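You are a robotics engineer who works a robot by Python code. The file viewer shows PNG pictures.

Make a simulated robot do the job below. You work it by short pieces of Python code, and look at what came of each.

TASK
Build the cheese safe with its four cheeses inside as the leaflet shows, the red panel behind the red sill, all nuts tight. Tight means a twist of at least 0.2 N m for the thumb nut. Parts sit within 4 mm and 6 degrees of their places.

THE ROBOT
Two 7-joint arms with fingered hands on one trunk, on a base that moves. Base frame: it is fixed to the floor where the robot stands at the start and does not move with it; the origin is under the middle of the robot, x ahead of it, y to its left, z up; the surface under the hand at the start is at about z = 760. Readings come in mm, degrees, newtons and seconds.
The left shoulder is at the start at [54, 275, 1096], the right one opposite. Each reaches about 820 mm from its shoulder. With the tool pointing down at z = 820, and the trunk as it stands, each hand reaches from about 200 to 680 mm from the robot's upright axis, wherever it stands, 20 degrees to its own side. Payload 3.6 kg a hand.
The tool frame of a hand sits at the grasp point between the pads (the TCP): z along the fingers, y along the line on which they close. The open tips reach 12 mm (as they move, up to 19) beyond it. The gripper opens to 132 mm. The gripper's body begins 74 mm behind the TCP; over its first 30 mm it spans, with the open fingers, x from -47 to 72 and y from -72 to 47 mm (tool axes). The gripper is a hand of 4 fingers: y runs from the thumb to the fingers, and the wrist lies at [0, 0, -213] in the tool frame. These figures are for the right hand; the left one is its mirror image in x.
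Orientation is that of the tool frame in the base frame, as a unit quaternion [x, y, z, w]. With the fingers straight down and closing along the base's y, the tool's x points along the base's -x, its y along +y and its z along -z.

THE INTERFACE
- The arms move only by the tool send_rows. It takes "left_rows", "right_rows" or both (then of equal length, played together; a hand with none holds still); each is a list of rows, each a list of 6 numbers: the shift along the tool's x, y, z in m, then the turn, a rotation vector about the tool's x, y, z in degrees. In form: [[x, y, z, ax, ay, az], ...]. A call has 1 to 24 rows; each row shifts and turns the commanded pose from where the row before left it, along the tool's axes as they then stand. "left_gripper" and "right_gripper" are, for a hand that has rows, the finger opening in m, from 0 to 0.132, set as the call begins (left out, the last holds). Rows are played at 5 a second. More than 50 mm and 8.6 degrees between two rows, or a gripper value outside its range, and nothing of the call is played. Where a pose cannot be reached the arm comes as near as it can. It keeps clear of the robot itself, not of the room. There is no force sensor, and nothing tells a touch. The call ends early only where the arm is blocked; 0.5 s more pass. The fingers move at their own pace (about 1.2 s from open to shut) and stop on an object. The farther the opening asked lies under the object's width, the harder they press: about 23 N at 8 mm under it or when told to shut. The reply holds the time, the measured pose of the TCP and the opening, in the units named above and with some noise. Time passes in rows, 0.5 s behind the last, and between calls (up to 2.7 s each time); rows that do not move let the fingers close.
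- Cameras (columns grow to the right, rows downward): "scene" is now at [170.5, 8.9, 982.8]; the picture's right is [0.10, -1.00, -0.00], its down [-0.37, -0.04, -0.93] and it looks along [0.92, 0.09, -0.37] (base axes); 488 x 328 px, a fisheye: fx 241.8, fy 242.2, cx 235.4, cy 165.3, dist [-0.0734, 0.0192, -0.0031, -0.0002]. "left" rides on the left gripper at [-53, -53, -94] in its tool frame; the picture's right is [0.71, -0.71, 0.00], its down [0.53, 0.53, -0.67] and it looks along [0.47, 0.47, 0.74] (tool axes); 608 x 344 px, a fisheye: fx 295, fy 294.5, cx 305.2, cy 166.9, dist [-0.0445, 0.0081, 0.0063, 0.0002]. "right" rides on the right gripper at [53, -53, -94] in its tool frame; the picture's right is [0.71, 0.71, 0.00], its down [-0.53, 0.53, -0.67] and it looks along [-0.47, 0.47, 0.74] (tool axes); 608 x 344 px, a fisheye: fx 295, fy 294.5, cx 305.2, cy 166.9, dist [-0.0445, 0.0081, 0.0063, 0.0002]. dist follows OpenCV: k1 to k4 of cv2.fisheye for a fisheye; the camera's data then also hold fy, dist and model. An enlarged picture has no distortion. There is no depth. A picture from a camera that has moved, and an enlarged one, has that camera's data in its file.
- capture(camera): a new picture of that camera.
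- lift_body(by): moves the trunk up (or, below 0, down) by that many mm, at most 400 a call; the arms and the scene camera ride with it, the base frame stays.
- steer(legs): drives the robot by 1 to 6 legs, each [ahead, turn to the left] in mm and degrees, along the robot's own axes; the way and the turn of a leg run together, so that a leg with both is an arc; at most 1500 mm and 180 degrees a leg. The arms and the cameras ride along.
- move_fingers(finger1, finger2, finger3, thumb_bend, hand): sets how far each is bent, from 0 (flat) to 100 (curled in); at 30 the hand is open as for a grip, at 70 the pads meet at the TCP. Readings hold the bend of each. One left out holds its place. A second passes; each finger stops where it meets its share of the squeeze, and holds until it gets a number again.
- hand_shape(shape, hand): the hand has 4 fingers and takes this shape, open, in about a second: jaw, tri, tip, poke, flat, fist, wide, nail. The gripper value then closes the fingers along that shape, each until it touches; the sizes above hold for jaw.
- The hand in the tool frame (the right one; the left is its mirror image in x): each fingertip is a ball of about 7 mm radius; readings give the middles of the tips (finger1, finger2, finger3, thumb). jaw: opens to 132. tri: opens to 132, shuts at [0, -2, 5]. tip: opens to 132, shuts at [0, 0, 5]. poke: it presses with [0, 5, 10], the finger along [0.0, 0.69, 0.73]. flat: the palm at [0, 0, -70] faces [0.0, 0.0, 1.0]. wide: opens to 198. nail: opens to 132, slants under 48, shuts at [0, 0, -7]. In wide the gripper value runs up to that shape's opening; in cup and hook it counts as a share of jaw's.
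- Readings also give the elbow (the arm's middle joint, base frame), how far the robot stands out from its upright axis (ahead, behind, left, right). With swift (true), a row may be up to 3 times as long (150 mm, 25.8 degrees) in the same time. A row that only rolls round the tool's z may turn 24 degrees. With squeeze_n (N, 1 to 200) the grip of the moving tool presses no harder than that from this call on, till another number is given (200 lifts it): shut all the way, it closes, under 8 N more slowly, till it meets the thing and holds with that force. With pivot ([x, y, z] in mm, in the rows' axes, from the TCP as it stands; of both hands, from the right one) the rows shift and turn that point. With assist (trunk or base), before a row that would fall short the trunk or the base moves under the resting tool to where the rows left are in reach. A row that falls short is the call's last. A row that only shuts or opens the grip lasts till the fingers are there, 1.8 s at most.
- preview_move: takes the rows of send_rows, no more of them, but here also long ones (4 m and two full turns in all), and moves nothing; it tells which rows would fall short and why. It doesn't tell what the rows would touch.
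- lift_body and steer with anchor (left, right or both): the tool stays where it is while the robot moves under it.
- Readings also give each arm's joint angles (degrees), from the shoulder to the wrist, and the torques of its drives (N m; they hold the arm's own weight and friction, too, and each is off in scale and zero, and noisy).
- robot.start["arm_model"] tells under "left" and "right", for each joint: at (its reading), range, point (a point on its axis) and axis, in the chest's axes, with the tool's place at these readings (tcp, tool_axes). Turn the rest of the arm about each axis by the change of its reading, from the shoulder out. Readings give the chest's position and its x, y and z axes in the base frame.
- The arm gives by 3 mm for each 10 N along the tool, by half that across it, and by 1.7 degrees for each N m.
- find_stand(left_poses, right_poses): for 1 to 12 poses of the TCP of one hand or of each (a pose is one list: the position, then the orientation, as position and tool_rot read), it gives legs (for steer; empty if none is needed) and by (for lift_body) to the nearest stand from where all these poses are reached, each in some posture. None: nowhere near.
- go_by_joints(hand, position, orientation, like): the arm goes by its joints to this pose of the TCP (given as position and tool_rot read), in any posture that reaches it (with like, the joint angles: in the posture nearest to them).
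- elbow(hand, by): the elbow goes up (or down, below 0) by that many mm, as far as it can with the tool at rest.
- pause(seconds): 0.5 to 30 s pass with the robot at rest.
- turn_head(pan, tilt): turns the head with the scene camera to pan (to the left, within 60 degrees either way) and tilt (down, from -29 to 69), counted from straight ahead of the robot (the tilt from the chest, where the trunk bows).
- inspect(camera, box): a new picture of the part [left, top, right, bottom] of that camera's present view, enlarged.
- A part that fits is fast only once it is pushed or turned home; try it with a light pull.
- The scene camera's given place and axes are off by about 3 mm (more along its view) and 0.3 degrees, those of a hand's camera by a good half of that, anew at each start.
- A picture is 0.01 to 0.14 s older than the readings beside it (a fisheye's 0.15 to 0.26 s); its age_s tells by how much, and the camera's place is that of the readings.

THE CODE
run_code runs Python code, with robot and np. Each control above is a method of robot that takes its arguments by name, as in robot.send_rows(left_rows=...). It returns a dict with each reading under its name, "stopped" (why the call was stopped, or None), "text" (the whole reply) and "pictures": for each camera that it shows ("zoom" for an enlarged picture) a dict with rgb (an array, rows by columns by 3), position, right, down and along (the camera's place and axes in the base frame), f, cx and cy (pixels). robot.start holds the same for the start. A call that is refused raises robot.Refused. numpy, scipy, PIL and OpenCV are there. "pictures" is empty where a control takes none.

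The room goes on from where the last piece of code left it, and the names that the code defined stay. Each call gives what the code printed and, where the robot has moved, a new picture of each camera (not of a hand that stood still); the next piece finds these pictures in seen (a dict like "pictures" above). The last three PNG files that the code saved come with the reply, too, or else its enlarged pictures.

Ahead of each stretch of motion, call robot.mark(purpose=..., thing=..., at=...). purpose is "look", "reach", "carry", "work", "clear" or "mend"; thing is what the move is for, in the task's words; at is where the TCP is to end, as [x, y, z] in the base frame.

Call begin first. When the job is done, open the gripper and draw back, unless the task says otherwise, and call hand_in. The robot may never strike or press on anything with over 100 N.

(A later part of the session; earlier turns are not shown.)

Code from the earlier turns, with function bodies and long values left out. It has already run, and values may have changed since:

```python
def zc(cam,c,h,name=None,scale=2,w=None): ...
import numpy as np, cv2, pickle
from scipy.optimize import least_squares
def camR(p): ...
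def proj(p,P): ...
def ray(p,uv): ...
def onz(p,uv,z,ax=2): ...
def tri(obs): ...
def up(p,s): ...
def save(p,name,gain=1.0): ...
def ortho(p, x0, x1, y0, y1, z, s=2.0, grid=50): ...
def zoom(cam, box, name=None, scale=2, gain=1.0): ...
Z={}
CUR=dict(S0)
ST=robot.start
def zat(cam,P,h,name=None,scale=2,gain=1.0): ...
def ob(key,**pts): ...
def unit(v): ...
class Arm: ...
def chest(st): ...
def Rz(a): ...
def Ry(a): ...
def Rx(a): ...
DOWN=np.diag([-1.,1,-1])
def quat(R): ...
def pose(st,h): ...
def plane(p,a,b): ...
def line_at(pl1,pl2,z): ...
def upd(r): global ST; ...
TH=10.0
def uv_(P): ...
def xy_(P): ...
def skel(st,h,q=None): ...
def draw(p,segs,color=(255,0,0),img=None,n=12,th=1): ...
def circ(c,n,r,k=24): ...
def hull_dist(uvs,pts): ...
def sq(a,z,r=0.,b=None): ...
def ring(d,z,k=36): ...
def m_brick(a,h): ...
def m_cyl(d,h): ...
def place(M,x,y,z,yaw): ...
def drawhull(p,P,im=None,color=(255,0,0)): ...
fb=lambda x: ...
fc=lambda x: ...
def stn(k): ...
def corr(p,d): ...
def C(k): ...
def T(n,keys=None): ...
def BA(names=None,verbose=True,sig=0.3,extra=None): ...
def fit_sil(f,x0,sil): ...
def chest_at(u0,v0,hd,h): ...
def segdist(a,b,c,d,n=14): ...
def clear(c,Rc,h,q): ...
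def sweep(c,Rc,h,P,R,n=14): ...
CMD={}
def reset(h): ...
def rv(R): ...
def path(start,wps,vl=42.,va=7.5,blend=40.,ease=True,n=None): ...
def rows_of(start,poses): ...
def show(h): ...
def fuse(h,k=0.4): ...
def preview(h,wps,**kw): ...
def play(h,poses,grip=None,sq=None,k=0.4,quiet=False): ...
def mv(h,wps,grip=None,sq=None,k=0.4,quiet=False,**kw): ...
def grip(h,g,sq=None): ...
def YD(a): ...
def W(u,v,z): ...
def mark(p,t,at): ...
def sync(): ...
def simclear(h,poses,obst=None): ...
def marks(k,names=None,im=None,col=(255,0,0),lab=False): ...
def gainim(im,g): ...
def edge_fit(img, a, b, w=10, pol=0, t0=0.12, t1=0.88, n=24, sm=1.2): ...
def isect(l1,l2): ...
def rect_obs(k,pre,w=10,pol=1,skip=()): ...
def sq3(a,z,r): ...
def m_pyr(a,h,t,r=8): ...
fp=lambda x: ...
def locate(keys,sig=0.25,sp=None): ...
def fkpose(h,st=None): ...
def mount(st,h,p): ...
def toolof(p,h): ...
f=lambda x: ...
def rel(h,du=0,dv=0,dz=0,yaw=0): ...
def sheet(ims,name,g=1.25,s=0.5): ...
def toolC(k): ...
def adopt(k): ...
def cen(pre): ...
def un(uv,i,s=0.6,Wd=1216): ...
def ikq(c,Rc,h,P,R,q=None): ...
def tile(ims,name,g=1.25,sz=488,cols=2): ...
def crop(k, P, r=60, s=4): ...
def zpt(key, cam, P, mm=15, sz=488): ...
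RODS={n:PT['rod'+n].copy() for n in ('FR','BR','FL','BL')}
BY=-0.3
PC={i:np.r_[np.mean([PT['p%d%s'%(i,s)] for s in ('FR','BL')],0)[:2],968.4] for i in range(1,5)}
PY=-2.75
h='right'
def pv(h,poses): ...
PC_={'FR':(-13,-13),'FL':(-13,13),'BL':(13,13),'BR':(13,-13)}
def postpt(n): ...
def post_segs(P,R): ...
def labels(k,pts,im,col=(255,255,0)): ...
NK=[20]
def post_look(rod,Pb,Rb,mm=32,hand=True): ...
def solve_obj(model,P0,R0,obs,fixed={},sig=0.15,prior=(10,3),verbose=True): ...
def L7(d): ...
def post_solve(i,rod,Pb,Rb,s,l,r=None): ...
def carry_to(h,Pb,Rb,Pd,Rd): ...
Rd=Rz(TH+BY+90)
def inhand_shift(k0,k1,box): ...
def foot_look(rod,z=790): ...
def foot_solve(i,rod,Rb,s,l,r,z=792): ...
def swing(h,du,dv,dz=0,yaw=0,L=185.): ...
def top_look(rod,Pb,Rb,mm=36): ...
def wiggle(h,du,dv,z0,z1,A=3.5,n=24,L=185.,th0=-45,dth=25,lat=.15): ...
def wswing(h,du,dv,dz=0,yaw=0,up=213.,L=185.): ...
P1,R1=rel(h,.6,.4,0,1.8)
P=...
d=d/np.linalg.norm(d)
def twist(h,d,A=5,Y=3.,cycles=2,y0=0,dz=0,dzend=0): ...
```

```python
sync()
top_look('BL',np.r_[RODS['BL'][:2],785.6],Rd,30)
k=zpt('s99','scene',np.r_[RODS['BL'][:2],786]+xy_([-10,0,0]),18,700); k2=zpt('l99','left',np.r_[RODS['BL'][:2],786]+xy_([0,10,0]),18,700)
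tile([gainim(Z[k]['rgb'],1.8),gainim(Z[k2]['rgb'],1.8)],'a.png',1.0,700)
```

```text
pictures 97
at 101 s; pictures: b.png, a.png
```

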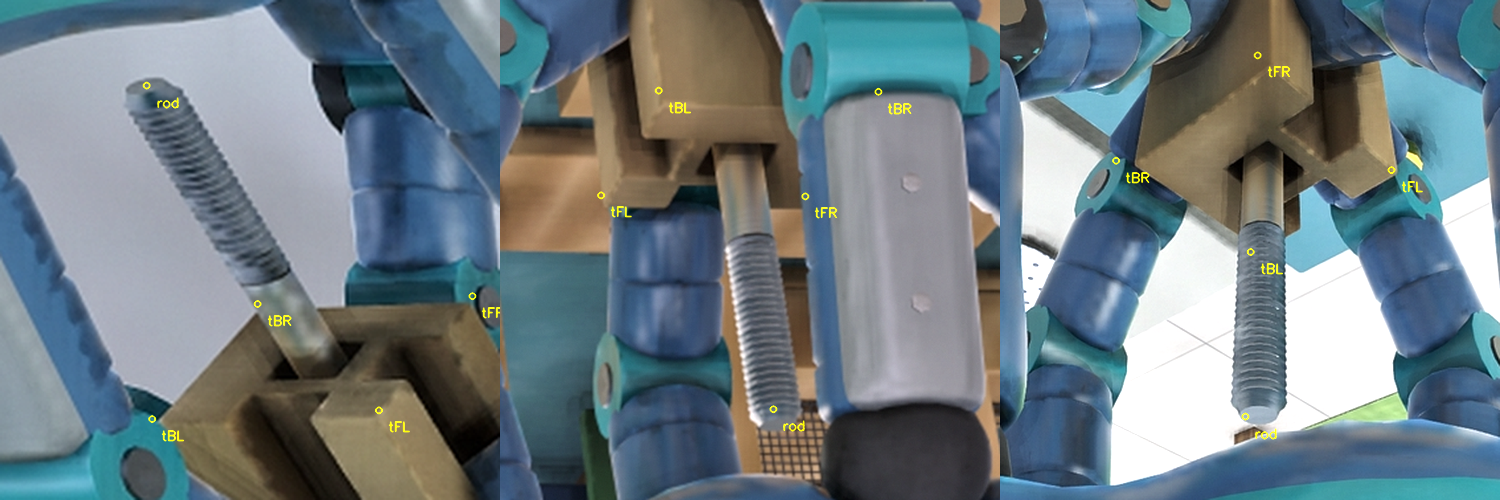

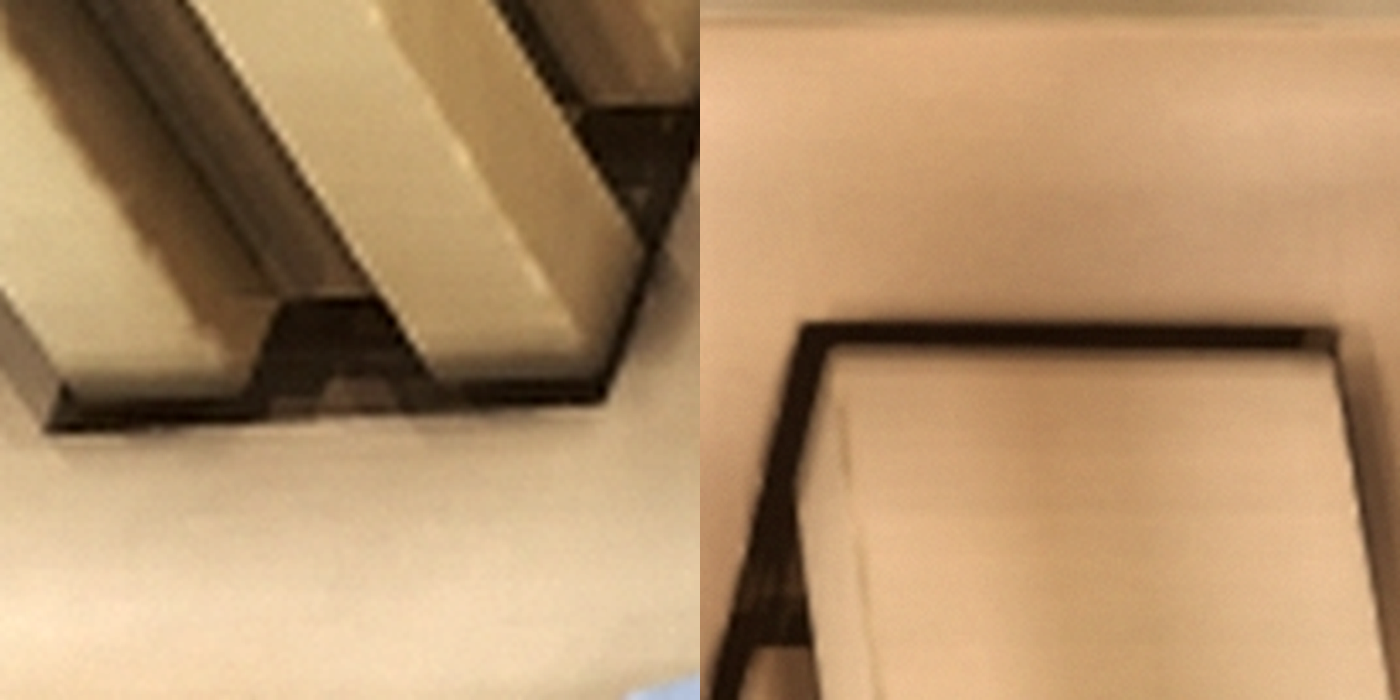

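```python
P1,R1=rel(h,-1.0,1.0,0.6); CM=CMD[h]; CMD[h]=(P1,R1); ps=twist(h,np.array([-.9,.45]),6,3.,2,0,0,-1.0); CMD[h]=CM
play(h,ps,k=0)
for c in ('scene','left','right'): upd(robot.capture(camera=c))
foot_look('BL')
```

```text
right t=104 uv [589.4 301.1 963.3] d_uv [ 0.4 -0.5 -1. ] d_rot [-0.06  0.26 -0.07] gap 25.1 elbow [ 497.   26. 1246.] q [  80.    2.  -78.   35.   84.  -76. -103.] tq [13.49, 1.72, 1.8, 1.18, -0.2, -0.01, -0.01]
pictures 102
at 104 s; pictures: scene, a.png
```

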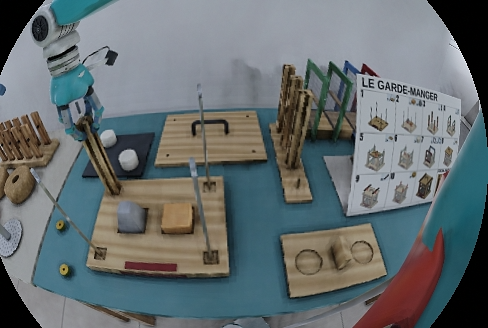

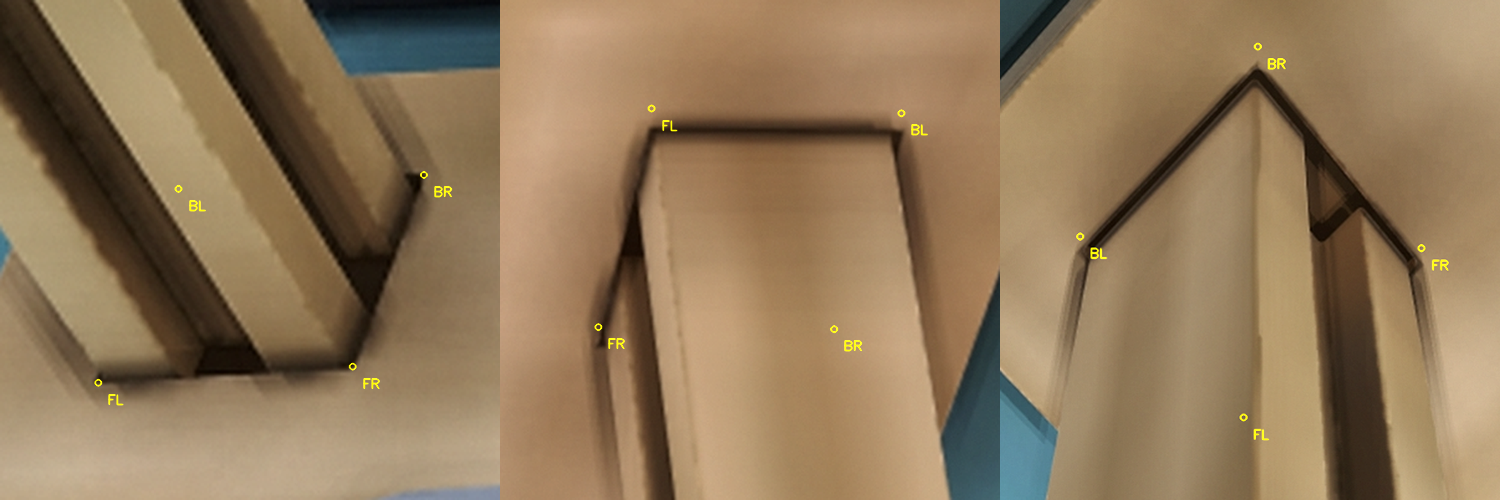

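```python
mark('work','the first post, pressed home',CMD[h][0]-[0,0,2])
mv(h,[rel(h,0,0,-3)],k=0,n=2)
mark('clear','the first post',CMD[h][0]+[0,0,100])
mv(h,[rel(h,0,0,1.5)],grip=50,k=0,n=2)
for c in ('scene','left','right'): upd(robot.capture(camera=c))
top_look('BL',np.r_[RODS['BL'][:2],781.6],Rd,32)
```

```text
right t=105 uv [589.9 301.  961. ] d_uv [ 0.9 -0.6 -0.3] d_rot [0.11 0.25 0.02] gap 25.8 elbow [ 497.   26. 1245.] q [  80.    2.  -78.   34.   84.  -76. -104.] tq [12.41, 1.85, 1.49, 1.78, -0.27, -0.01, 0.02]
right t=106 uv [591.4 300.6 961.9] d_uv [ 2.3 -1.  -0.9] d_rot [0.11 0.25 0.02] gap 50.9 elbow [ 497.   26. 1245.] q [  80.    2.  -78.   34.   84.  -76. -104.] tq [13.36, 1.76, 1.74, 1.53, -0.21, -0.11, -0.01]
pictures 107
at 106 s; pictures: scene, right, b.png
```

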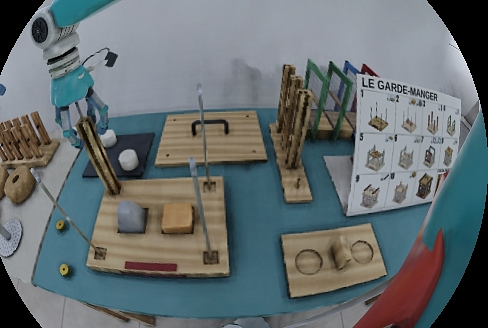

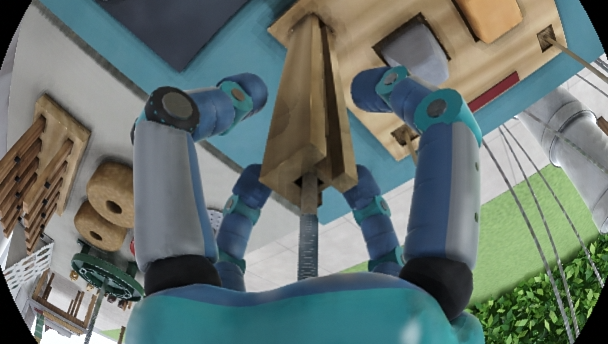

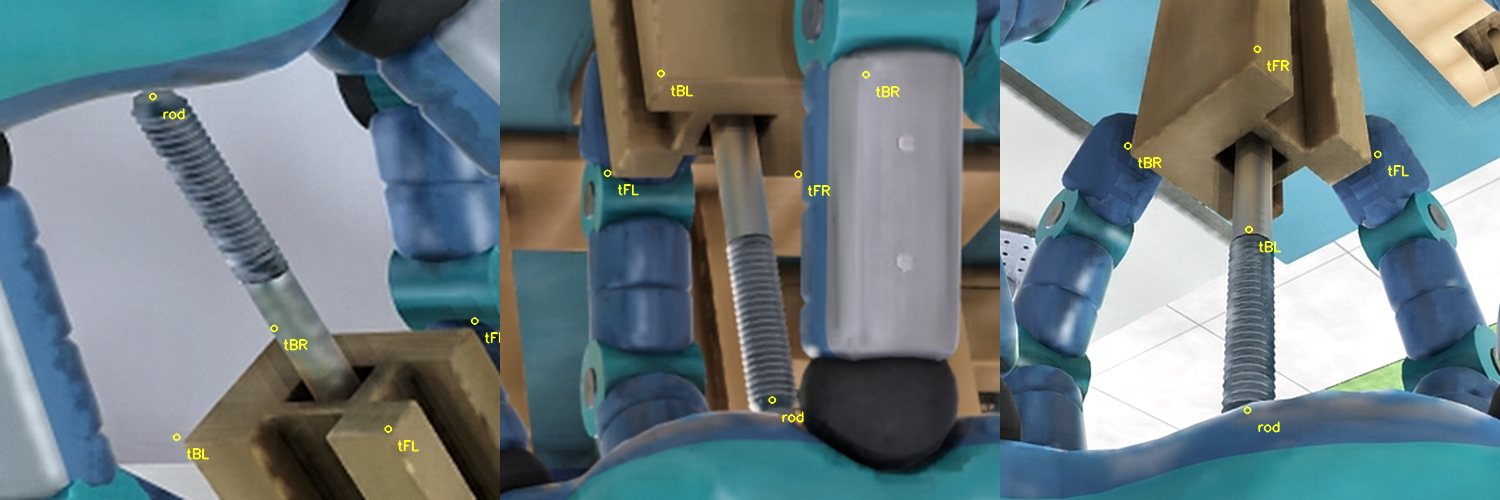

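```python
def top_solve(i,rod,Rb,s,l=None,r=None):
    obs={}
    for c,o,dx in (('s',s,0),('l',l,500),('r',r,1000)):
        if o: obs[f'{c}{i}']={n:(uv[0]-dx,uv[1]) for n,uv in o.items()}
    P,R=solve_obj(postpt,np.r_[RODS[rod][:2],781],Rb,obs,{'rod':RODS[rod]},prior=(np.array([.5,.5,10]),np.array([.3,.3,3])))
    print('top-rod',uv_(P+R[:,2]*200-RODS[rod]),'top z',(P+R[:,2]*200)[2].round(1))
top_solve(107,'BL',Rd,dict(tBL=(184,440),tFR=(473,329),tFL=(386,436),rod=(154,99)),None,dict(tFR=(1258,62),tBR=(1131,155),tFL=(1373,163)))
fuse(h,.5); P0,R0=CMD[h]
Rg=YD(PY); Pg=PC[2]+[0,0,-12]
wps=[(P0+[0,0,50],R0,25),(np.r_[P0[:2],1075],R0),(np.r_[Pg[:2],1075],Rg),(Pg+[0,0,47],Rg,25)]
print(preview(h,wps+[(Pg,Rg)]))
mark('reach','the second post',Pg)
mv(h,wps,grip=46,blend=30,k=.3)
```

```text
sd [0.46 0.47 0.42 0.17 0.17 0.33] off>0.35mm: [('s107', 'tBL', np.float64(0.86))]
top-rod [  0.11   0.52 -40.05] top z 980.8
every row is in reach
right fingertips at the last pose, as now bent (base frame): [[633.0, -6.0, 951.0], [661.0, 29.0, 951.0], [695.0, 2.0, 951.0], [668.0, -34.0, 951.0]]
right t=110 uv [ 654.1 -117.7 1002.8] d_uv [-0.3 -0.7 -0.6] d_rot [0.13 0.1  0.32] gap 45.7 elbow [ 555. -373. 1316.] q [ 60.  82. -76. 113.  86. -70. -12.] tq [8.33, 4.55, 3.06, 1.24, -0.26, -0.13, 0.03]
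at 111 s; pictures: scene, right
```

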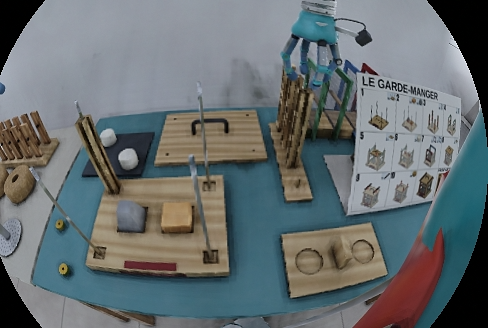

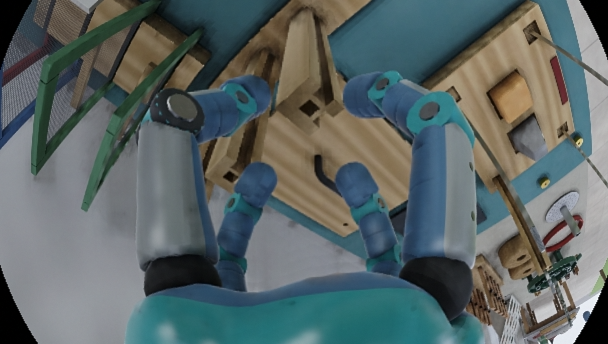

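```python
sync()
def pick_look(i):
    NK[0]+=1; k=zpt(f'r{NK[0]}','right',PC[i],26,600); R=Rz(TH+PY)
    save(labels(k,{n:PC[i]+R@[*PC_[n],0] for n in PC_},Z[k]['rgb'].copy()),'a.png',1.5); return k
k=pick_look(2)
```

```text
at 111 s; pictures: a.png
```

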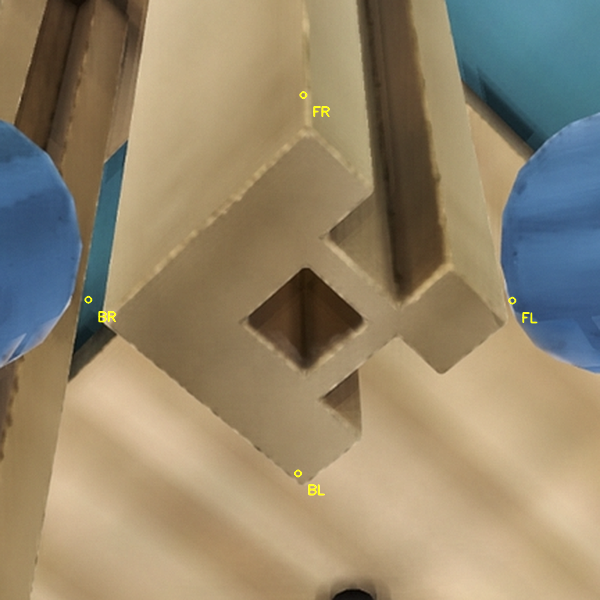

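```python
def pick_solve(k,i,o,zfree=True):
    p=C(k); R0=Rz(TH+PY)
    def res(x): return np.concatenate([proj(p,PC[i]+x[:3]+Rz(x[3])@R0@[*PC_[n],0])[0]-uv for n,uv in o.items()]+[[x[2]*(0.05 if zfree else 2)]])
    f=least_squares(res,np.zeros(4)); print('offset',uv_(f.x[:3]),'yaw',f.x[3].round(2),'res',f.fun.round(1)); return PC[i]+f.x[:3],PY+f.x[3]
pick_solve(k,2,dict(FR=(307,125),FL=(508,321),BL=(303,486),BR=(102,320)))
print(uv_(toolC(k)[0]),Z[k]['age_s'],uv_(toolof(CUR['right'],'right')[0]),Z[k]['f'],Z[k]['rgb'].shape)
k2=pick_look(2); print(uv_(toolC(k2)[0]))
```

```text
offset [ 2.93  3.4  -4.11] yaw 0.13 res [ 0.6  0.8  0.4 -0.8 -0.3 -0.4 -0.7  0.3 -0.2]
[ 655.89 -116.18 1003.87] 0.217 [ 655.89 -116.18 1003.87] 1685.0 (600, 600, 3)
[ 655.89 -116.18 1003.87]
at 111 s; pictures: a.png
```

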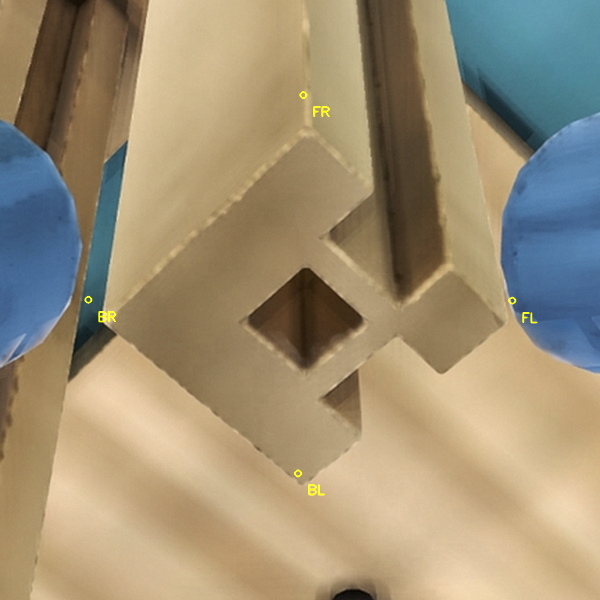

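```python
Pc,yw=pick_solve(k,2,dict(FR=(307,121),FL=(513,321),BL=(303,490),BR=(97,320)),False)
adopt(k); Pg=np.r_[Pc[:2],956.4]; Rg=YD(yw)
mv(h,[(Pg+[0,0,28],Rg),(Pg,Rg,12)],vl=15,k=0)
grip(h,0,sq=20)
P0,R0=CMD[h]; Rq=YD(BY); Pq=RODS['BR']+[0,0,188+16]
wps=[(P0+[0,0,25],R0,10),(P0+[0,0,90],R0,25),(np.r_[P0[:2],1243],R0),(np.r_[Pq[:2],1243],Rq),(Pq,Rq,12)]
t=preview(h,wps+[(Pq-[0,0,258],Rq)]); print(t)
```

```text
offset [ 1.53  2.03 -0.72] yaw 0.14 res [ 0.6 -0.2  0.7 -0.4 -0.4 -0.1 -1.   0.8 -1.4]
adopt [1.58 1.02 0.65] [ 0.13 -0.05  0.13]
right t=112 uv [ 655.2 -116.6  954.7] d_uv [-0.7 -1.7 -1.7] d_rot [-0.33  0.15 -0.17] gap 45.7 elbow [ 564. -362. 1292.] q [ 56.  78. -78. 109.  81. -66. -12.] tq [8.78, 4.47, 3.16, 1.22, -0.14, 0.02, -0.03]
right t=114 uv [ 655.  -116.5  956.1] d_uv [-0.9 -1.5 -0.3] d_rot [-0.33  0.15 -0.17] gap 18.7 elbow [ 562. -362. 1291.] q [ 56.  78. -78. 109.  81. -66. -12.] tq [8.62, 4.4, 3.1, 1.46, -0.2, 0.04, 0.03]
  tips [[14.4, 0.0, 3.5], [-0.8, 13.0, 2.9], [-15.2, -0.2, 4.8], [-0.4, -14.8, 4.9]] bend [66.0, 68.0, 64.0, 65.0]
every row is in reach
right fingertips at the last pose, as now bent (base frame): [[551.0, 176.0, 962.0], [564.0, 191.0, 963.0], [582.0, 181.0, 961.0], [569.0, 163.0, 961.0]]
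at 114 s; pictures: scene, right
```

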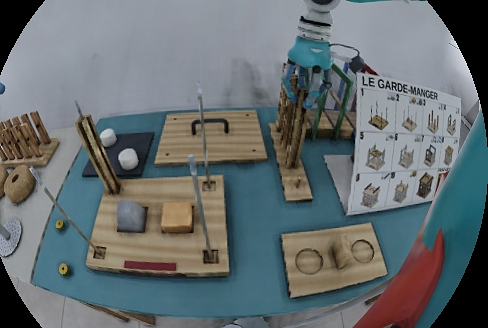

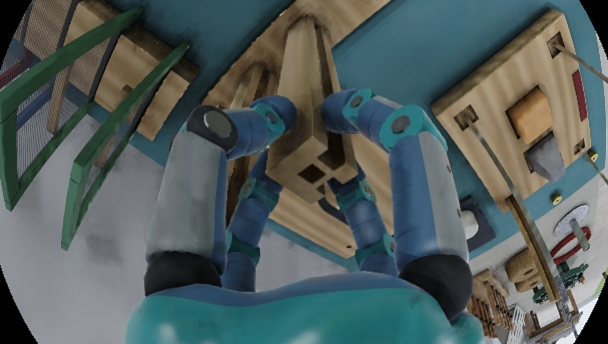

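```python
fuse(h,.6); P0,R0=CMD[h]
wps=[(P0+[0,0,25],R0,10),(P0+[0,0,90],R0,25),(np.r_[P0[:2],1243],R0),(np.r_[Pq[:2],1243],Rq),(Pq,Rq,12)]
mark('carry','the second post, to the back right rod',Pq-[0,0,258])
mv(h,wps,k=0,blend=25)
for c in ('scene','left','right'): upd(robot.capture(camera=c))
Pt,Rt=pose(ST,h); Rb=Rt@DOWN; Pb=Pt+Rb@[0,0,-188]
i=post_look('BR',Pb,Rb)
```

```text
right t=118 uv [ 588.8   78.3 1224.6] d_uv [-0.6 -0.1 -0.3] d_rot [0.01 0.11 0.06] gap 20.3 elbow [ 599. -207. 1392.] q [ 92.  56. -67. 103. 105. -98.   8.] tq [11.05, 2.45, 3.42, -0.52, -0.18, -0.05, 0.0]
pictures 110
at 118 s; pictures: scene, right, a.png, b.png
```

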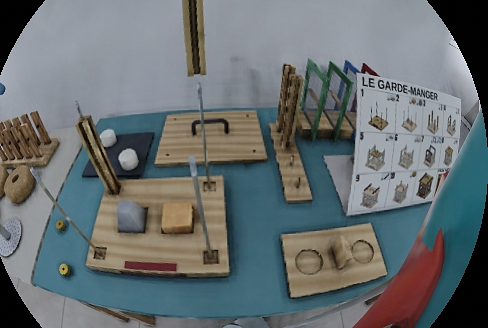

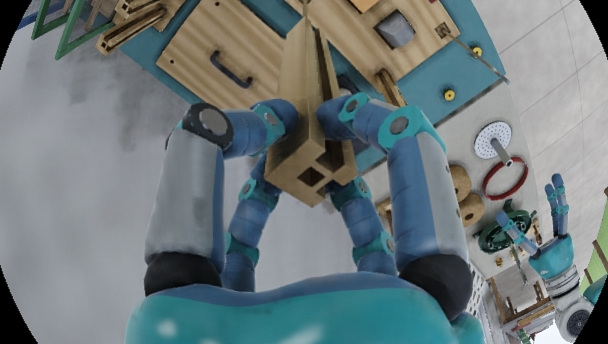

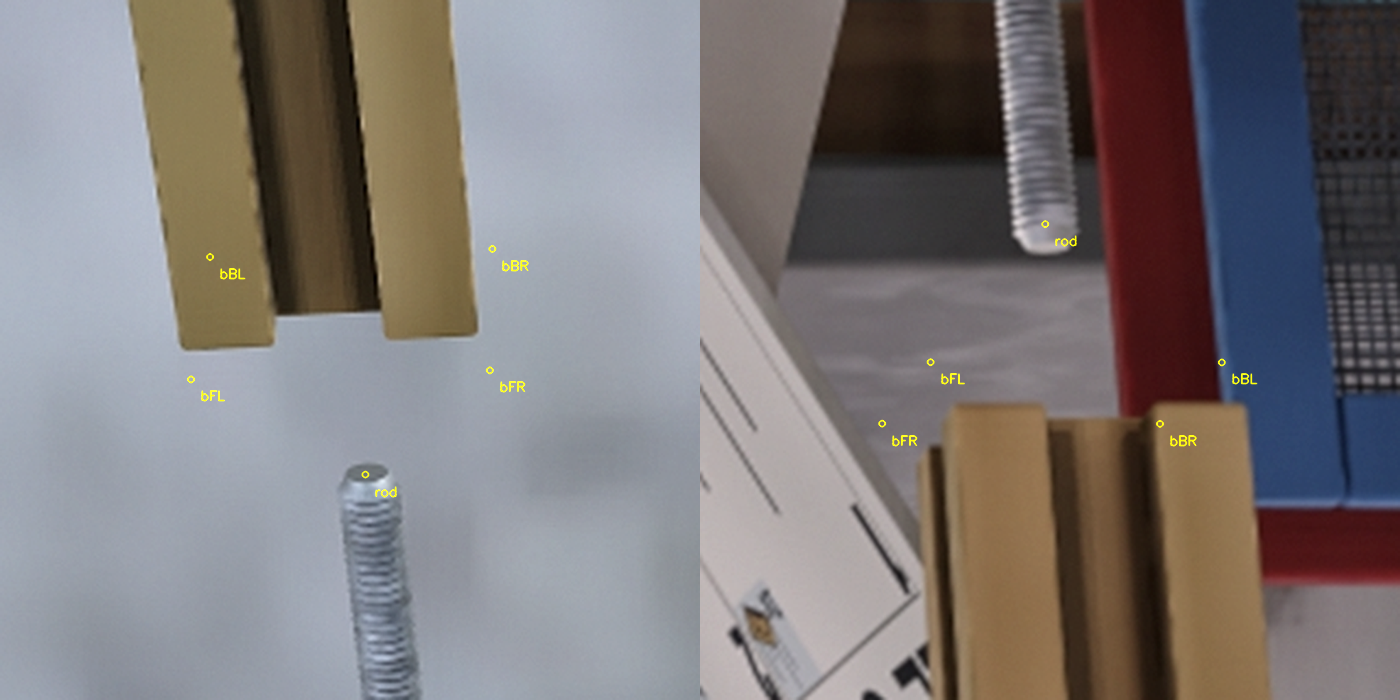

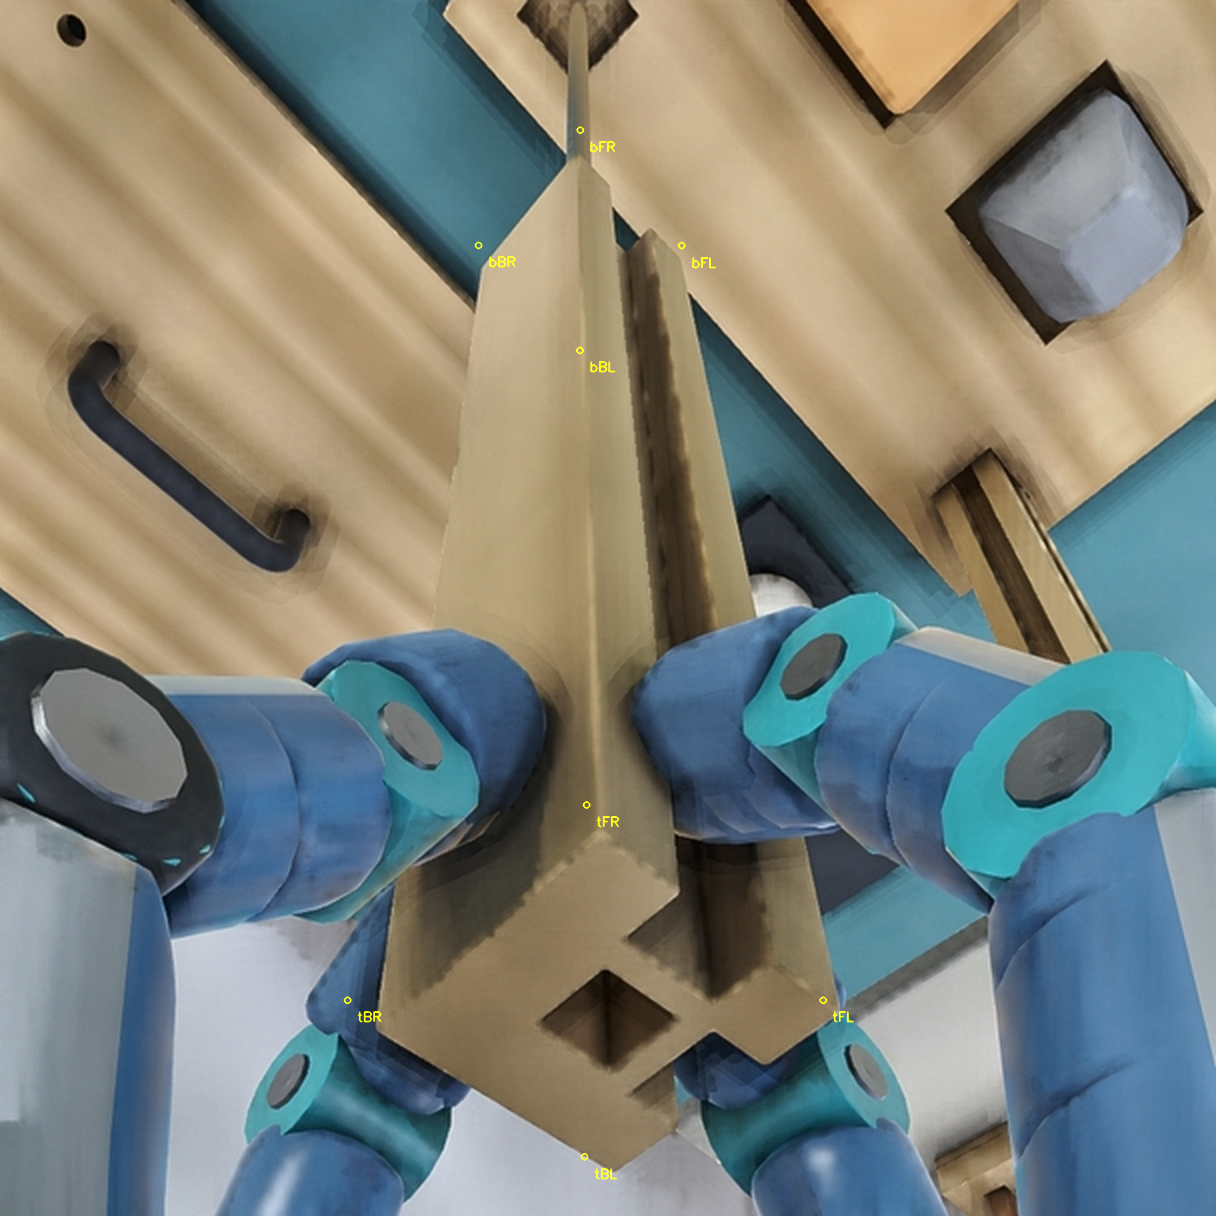

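```python
Pb,Rb=post_solve(i,'BR',Pb,Rb,dict(bFL=(180,351),bFR=(480,334),rod=(367,472)),dict(bFL=(953,404),bBL=(1246,404),bFR=(918,463),rod=(1045,243)),
   dict(bFR=(579,156),bBR=(481,268),bFL=(683,265),tFR=(602,828),tBR=(377,1026),tFL=(839,1016),tBL=(614,1172)))
Rd=Rz(TH+BY); Pd=RODS['BR']+[0,0,9]
mv(h,[carry_to(h,Pb,Rb,Pd,Rd)],vl=5,k=0); Pb,Rb=Pd,Rd
def cap():
    for c in ('scene','left','right'): upd(robot.capture(camera=c))
cap(); i=post_look('BR',Pb,Rb,mm=27,hand=False)
```

```text
sd [0.19 0.18 0.15 0.13 0.13 0.26] off>0.35mm: [('l110', 'bFR', np.float64(0.41)), ('r110', 'bBR', np.float64(0.57))]
bottom-rod [ 1.16  1.29 17.81] top-bottom [-1.56  0.23] yaw 2.0
right t=119 uv [ 589.1   77.  1215.3] d_uv [-0.6  0.1 -0.8] d_rot [-0.27 -0.08 -0.13] gap 20.3 elbow [ 600. -213. 1388.] q [ 92.  57. -67. 104. 104. -97.  10.] tq [11.73, 2.56, 3.66, -0.45, -0.13, -0.2, 0.03]
pictures 111
at 119 s; pictures: scene, right, a.png
```

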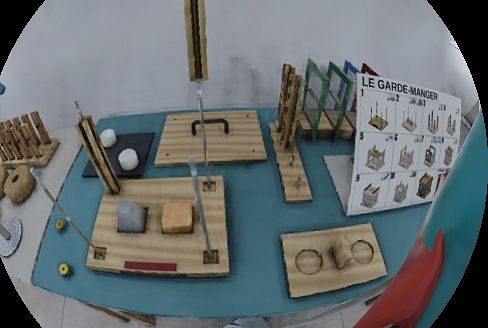

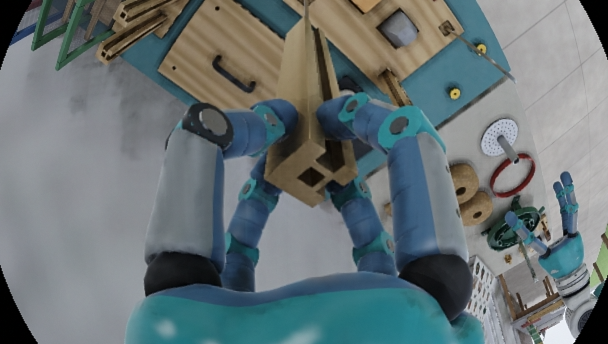

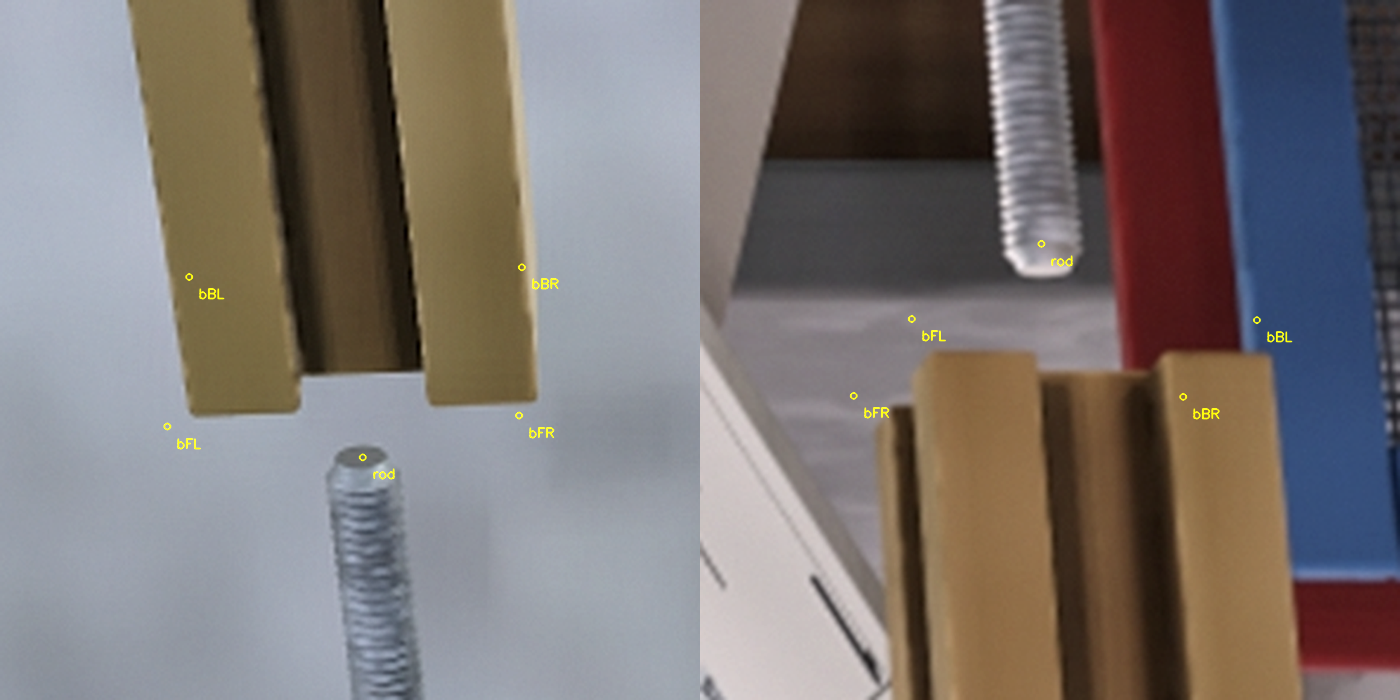

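```python
def post_solve2(i,rod,Pb,Rb,s,l):
    P,R=solve_obj(postpt,Pb,Rb,{f's{i}':s,f'l{i}':L7(l)},{'rod':RODS[rod]},prior=(10,np.array([.2,.2,3])))
    y=np.degrees(np.arctan2(*uv_(R[:,0])[[1,0]]))-BY; y=(y+45)%90-45; d=uv_(P-RODS[rod]); print('bottom-rod',d,'yaw',round(y,2)); return d,y
d,y=post_solve2(i,'BR',Pb,Rb,dict(bFL=(190,416),bFR=(539,401),rod=(361,457)),dict(bFL=(929,351),bBL=(1272,353),bFR=(876,428),rod=(1042,267)))
```

```text
sd [0.18 0.2  0.15 0.17 0.19 0.44] off>0.35mm: []
bottom-rod [ 1.65 -1.46  9.25] yaw 1.06
at 119 s; pictures: none, as the robot has not moved
```

```python
def enter(h,d,y,g=.8,depth=6):
    NK[0]+=2; k0,k1=f'r{NK[0]-1}',f'r{NK[0]}'; Z[k0]=zoom('right',[225,0,395,215],None,2)
    a=rel(h,-g*d[0],-g*d[1],-d[2]*.5,-y); b=rel(h,-g*d[0],-g*d[1],-d[2]-depth,-y)
    mv(h,[(*a,3),(*b,4)],k=0)
    Z[k1]=zoom('right',[225,0,395,215],None,2); print('in-hand shift top',inhand_shift(k0,k1,(500,900,800,1120)),'foot',inhand_shift(k0,k1,(560,200,700,300)))
enter(h,d,y)
```

```text
right t=121 uv [ 587.    79.3 1200.7] d_uv [-1.4  1.2 -0.1] d_rot [-0.16 -0.09  0.13] gap 20.0 elbow [ 600. -209. 1381.] q [ 90.  56. -68. 104. 103. -96.  12.] tq [11.13, 2.44, 3.39, -0.18, -0.16, -0.11, 0.0]
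in-hand shift top (2, 0, 0.97) foot (-1, 14, 0.89)
at 121 s; pictures: scene, right, 354_zoom.png, 356_zoom.png
```

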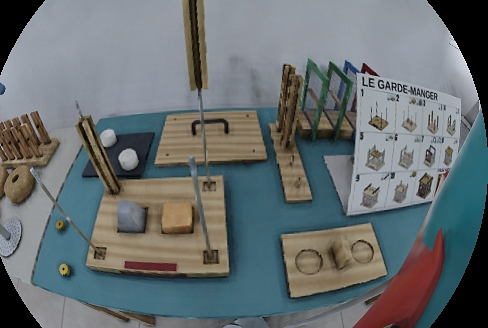

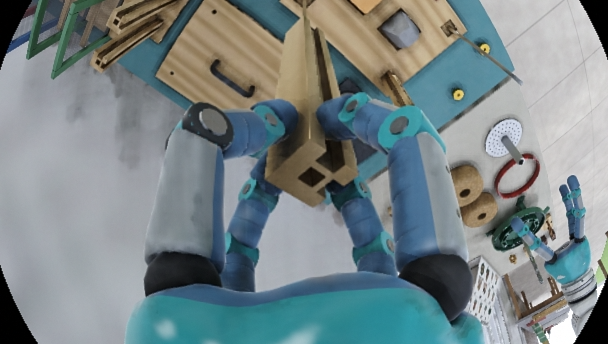

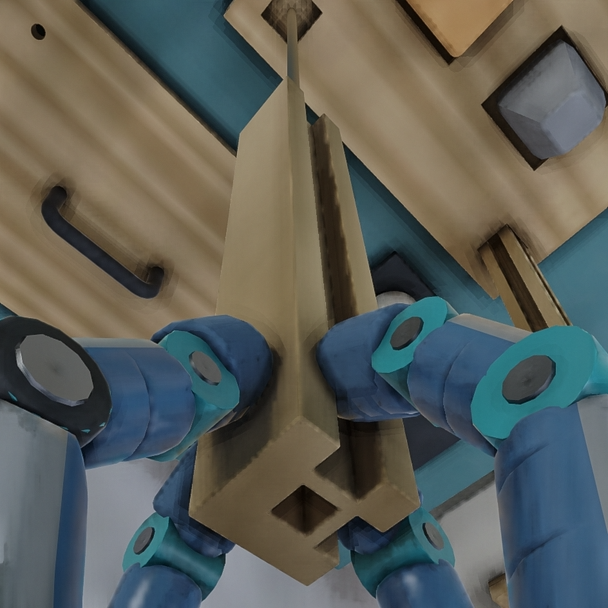

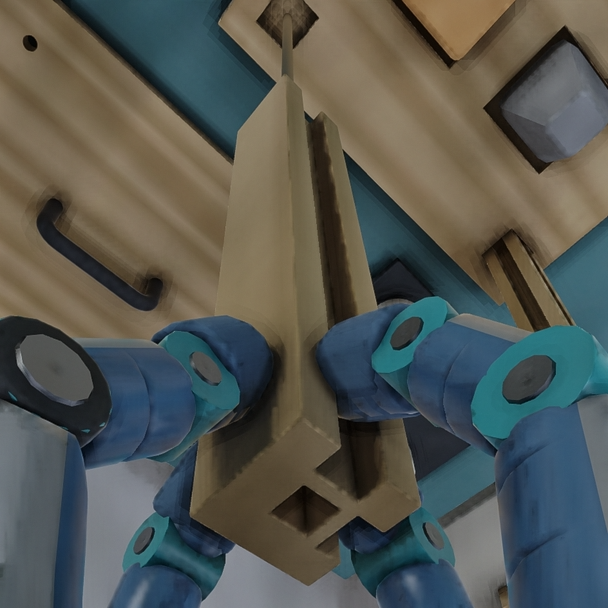

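```python
mv(h,[(*rel(h,1.2,-1.2,-100),15),(*rel(h,1.2,-1.2,-226.0),15)],k=0)
cap(); foot_look('BR')
def bore_look(name='b.png'):
    NK[0]+=1; k=f'r{NK[0]}'; Z[k]=zoom('right',[280,150,340,205],None,1); save(cv2.resize(Z[k]['rgb'],(456,456)),name,1.5)
bore_look()
```

```text
right t=125 uv [588.9  76.8 974.7] d_uv [-0.7 -0.  -0.1] d_rot [-0.16 -0.09  0.13] gap 20.4 elbow [ 602. -204. 1265.] q [ 70.  48. -81. 102.  79. -76.  12.] tq [11.45, 2.61, 3.31, 2.12, -0.17, -0.15, 0.01]
pictures 118
at 125 s; pictures: scene, right, a.png, b.png
```

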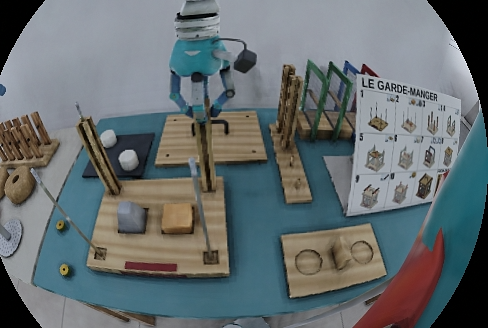

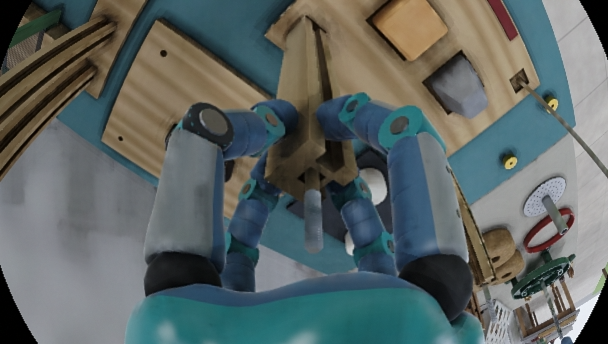

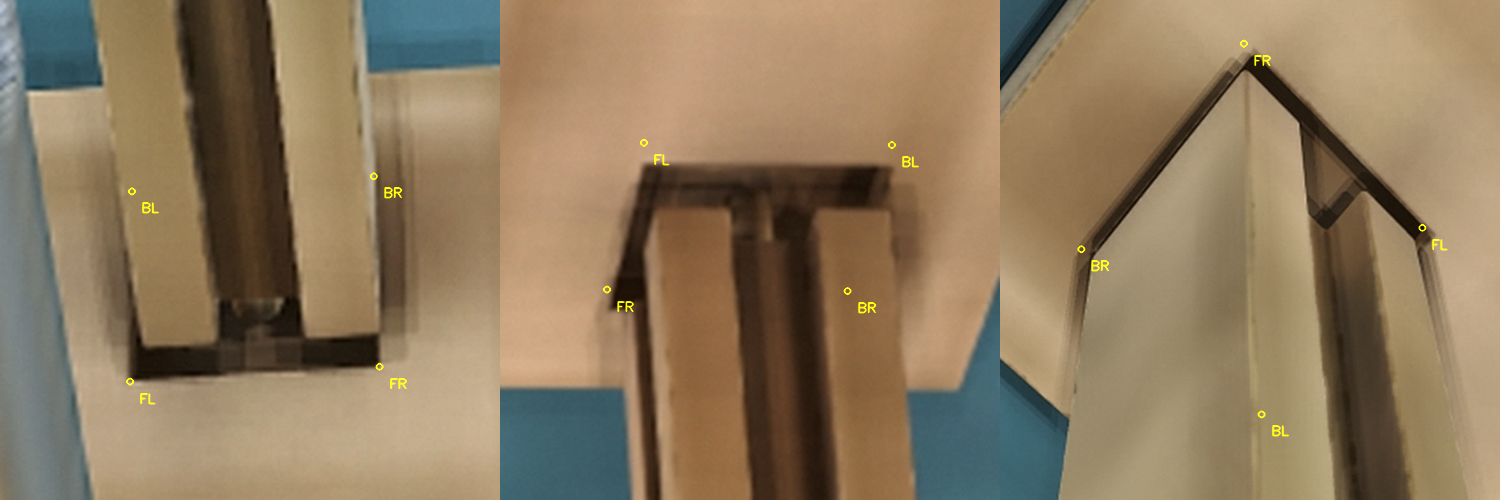

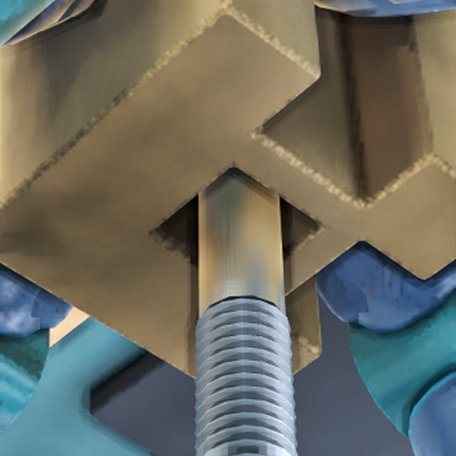

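```python
P,R=foot_solve(118,'BR',Rd,dict(bFL=(142,345),bFR=(378,333),sFL=(130,381),sFR=(380,366)),dict(bFL=(659,208),bBL=(891,210),sFL=(643,163),sBL=(892,166)),dict(bFR=(1245,66),bBR=(1090,262),bFL=(1416,248),sFR=(1252,54),sFL=(1431,238)))
```

```text
sd [0.11 0.12 0.17 0.28 0.27 0.29] off>0.35mm: []
foot-socket [ 0.43 -1.07  4.69] yaw -0.77
at 125 s; pictures: none, as the robot has not moved
```

```python
P1,R1=swing(h,-.4,1.1,-2.5,.7)
play(h,[(P1,R1),(P1+[0,0,-1.5],R1),(P1+[0,0,-3.0],R1)],k=0)
cap(); foot_look('BR')
```

```text
right t=126 uv [588.   77.3 970.6] d_uv [-1.6  0.4  1.3] d_rot [-0.04 -0.27  0.  ] gap 20.4 elbow [ 604. -204. 1263.] q [ 69.  48. -81. 102.  79. -75.  11.] tq [9.94, 2.74, 2.57, 2.4, -0.19, -0.03, 0.03]
pictures 124
at 126 s; pictures: scene, right, a.png
```

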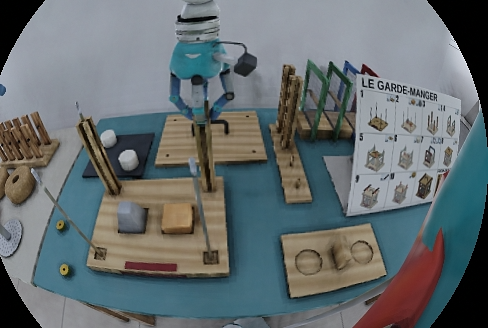

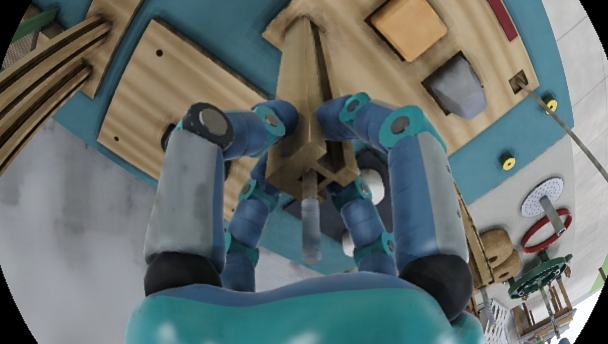

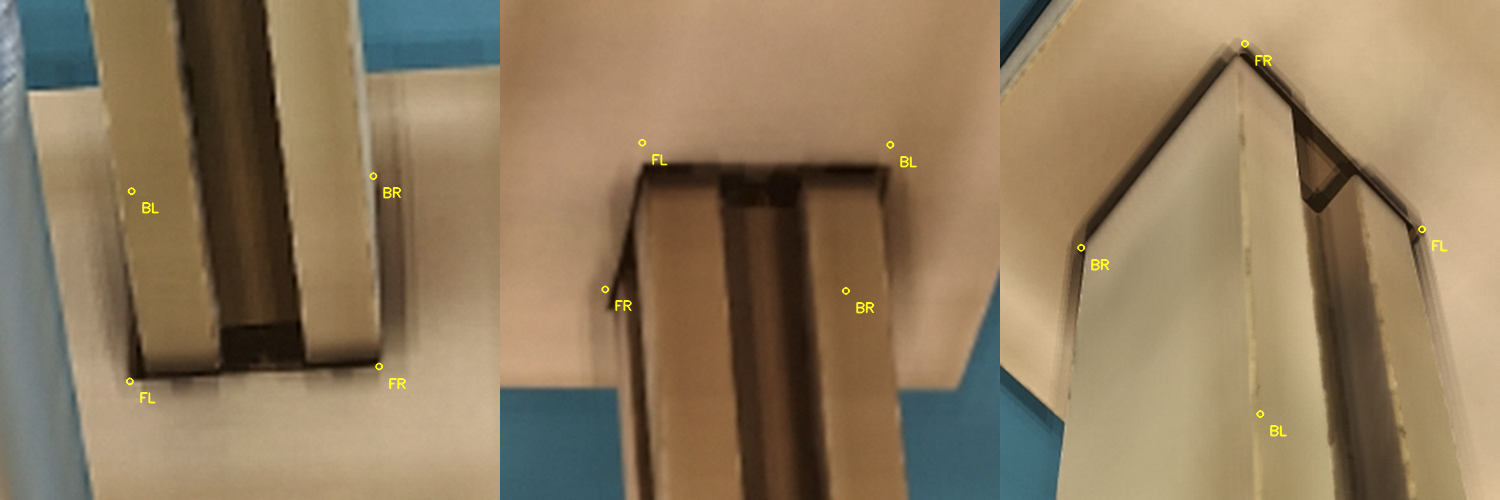

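```python
P,R=foot_solve(124,'BR',Rd,dict(bFL=(144,372),bFR=(380,360),sFL=(130,381),sFR=(380,366)),dict(bFL=(648,176),bBL=(881,178),sFL=(642,163),sBL=(890,166)),dict(bFR=(1240,52),bBR=(1084,250),bFL=(1409,233)))
def walk_in(h,rod,P,R,shift=1.1,dz=0.,A=6,cycles=2):
    d=-uv_(P-RODS[rod])[:2]; d=d/np.linalg.norm(d); y=np.degrees(np.arctan2(*uv_(R[:,0])[[1,0]]))-BY; y=(y+45)%90-45
    CM=CMD[h]; CMD[h]=rel(h,*(d*shift),dz,-y); ps=twist(h,d,A,3.,cycles,0,0,-1.0); CMD[h]=CM
    play(h,ps,k=0); cap(); foot_look(rod)
mark('work','the second post, into its socket',CMD[h][0]-[0,0,4])
walk_in(h,'BR',P,R)
```

```text
sd [0.15 0.16 0.19 0.29 0.26 0.31] off>0.35mm: [('r124', 'bFR', np.float64(0.37))]
foot-socket [-0.03 -0.85  0.63] yaw -0.18
right t=129 uv [588.9  77.5 966.8] d_uv [-0.7 -0.4 -1.5] d_rot [ 0.22  0.05 -0.18] gap 20.2 elbow [ 600. -206. 1263.] q [ 70.  49. -82. 102.  79. -74.  11.] tq [11.0, 2.96, 3.51, 2.33, -0.18, 0.01, -0.04]
pictures 129
at 129 s; pictures: scene, a.png
```

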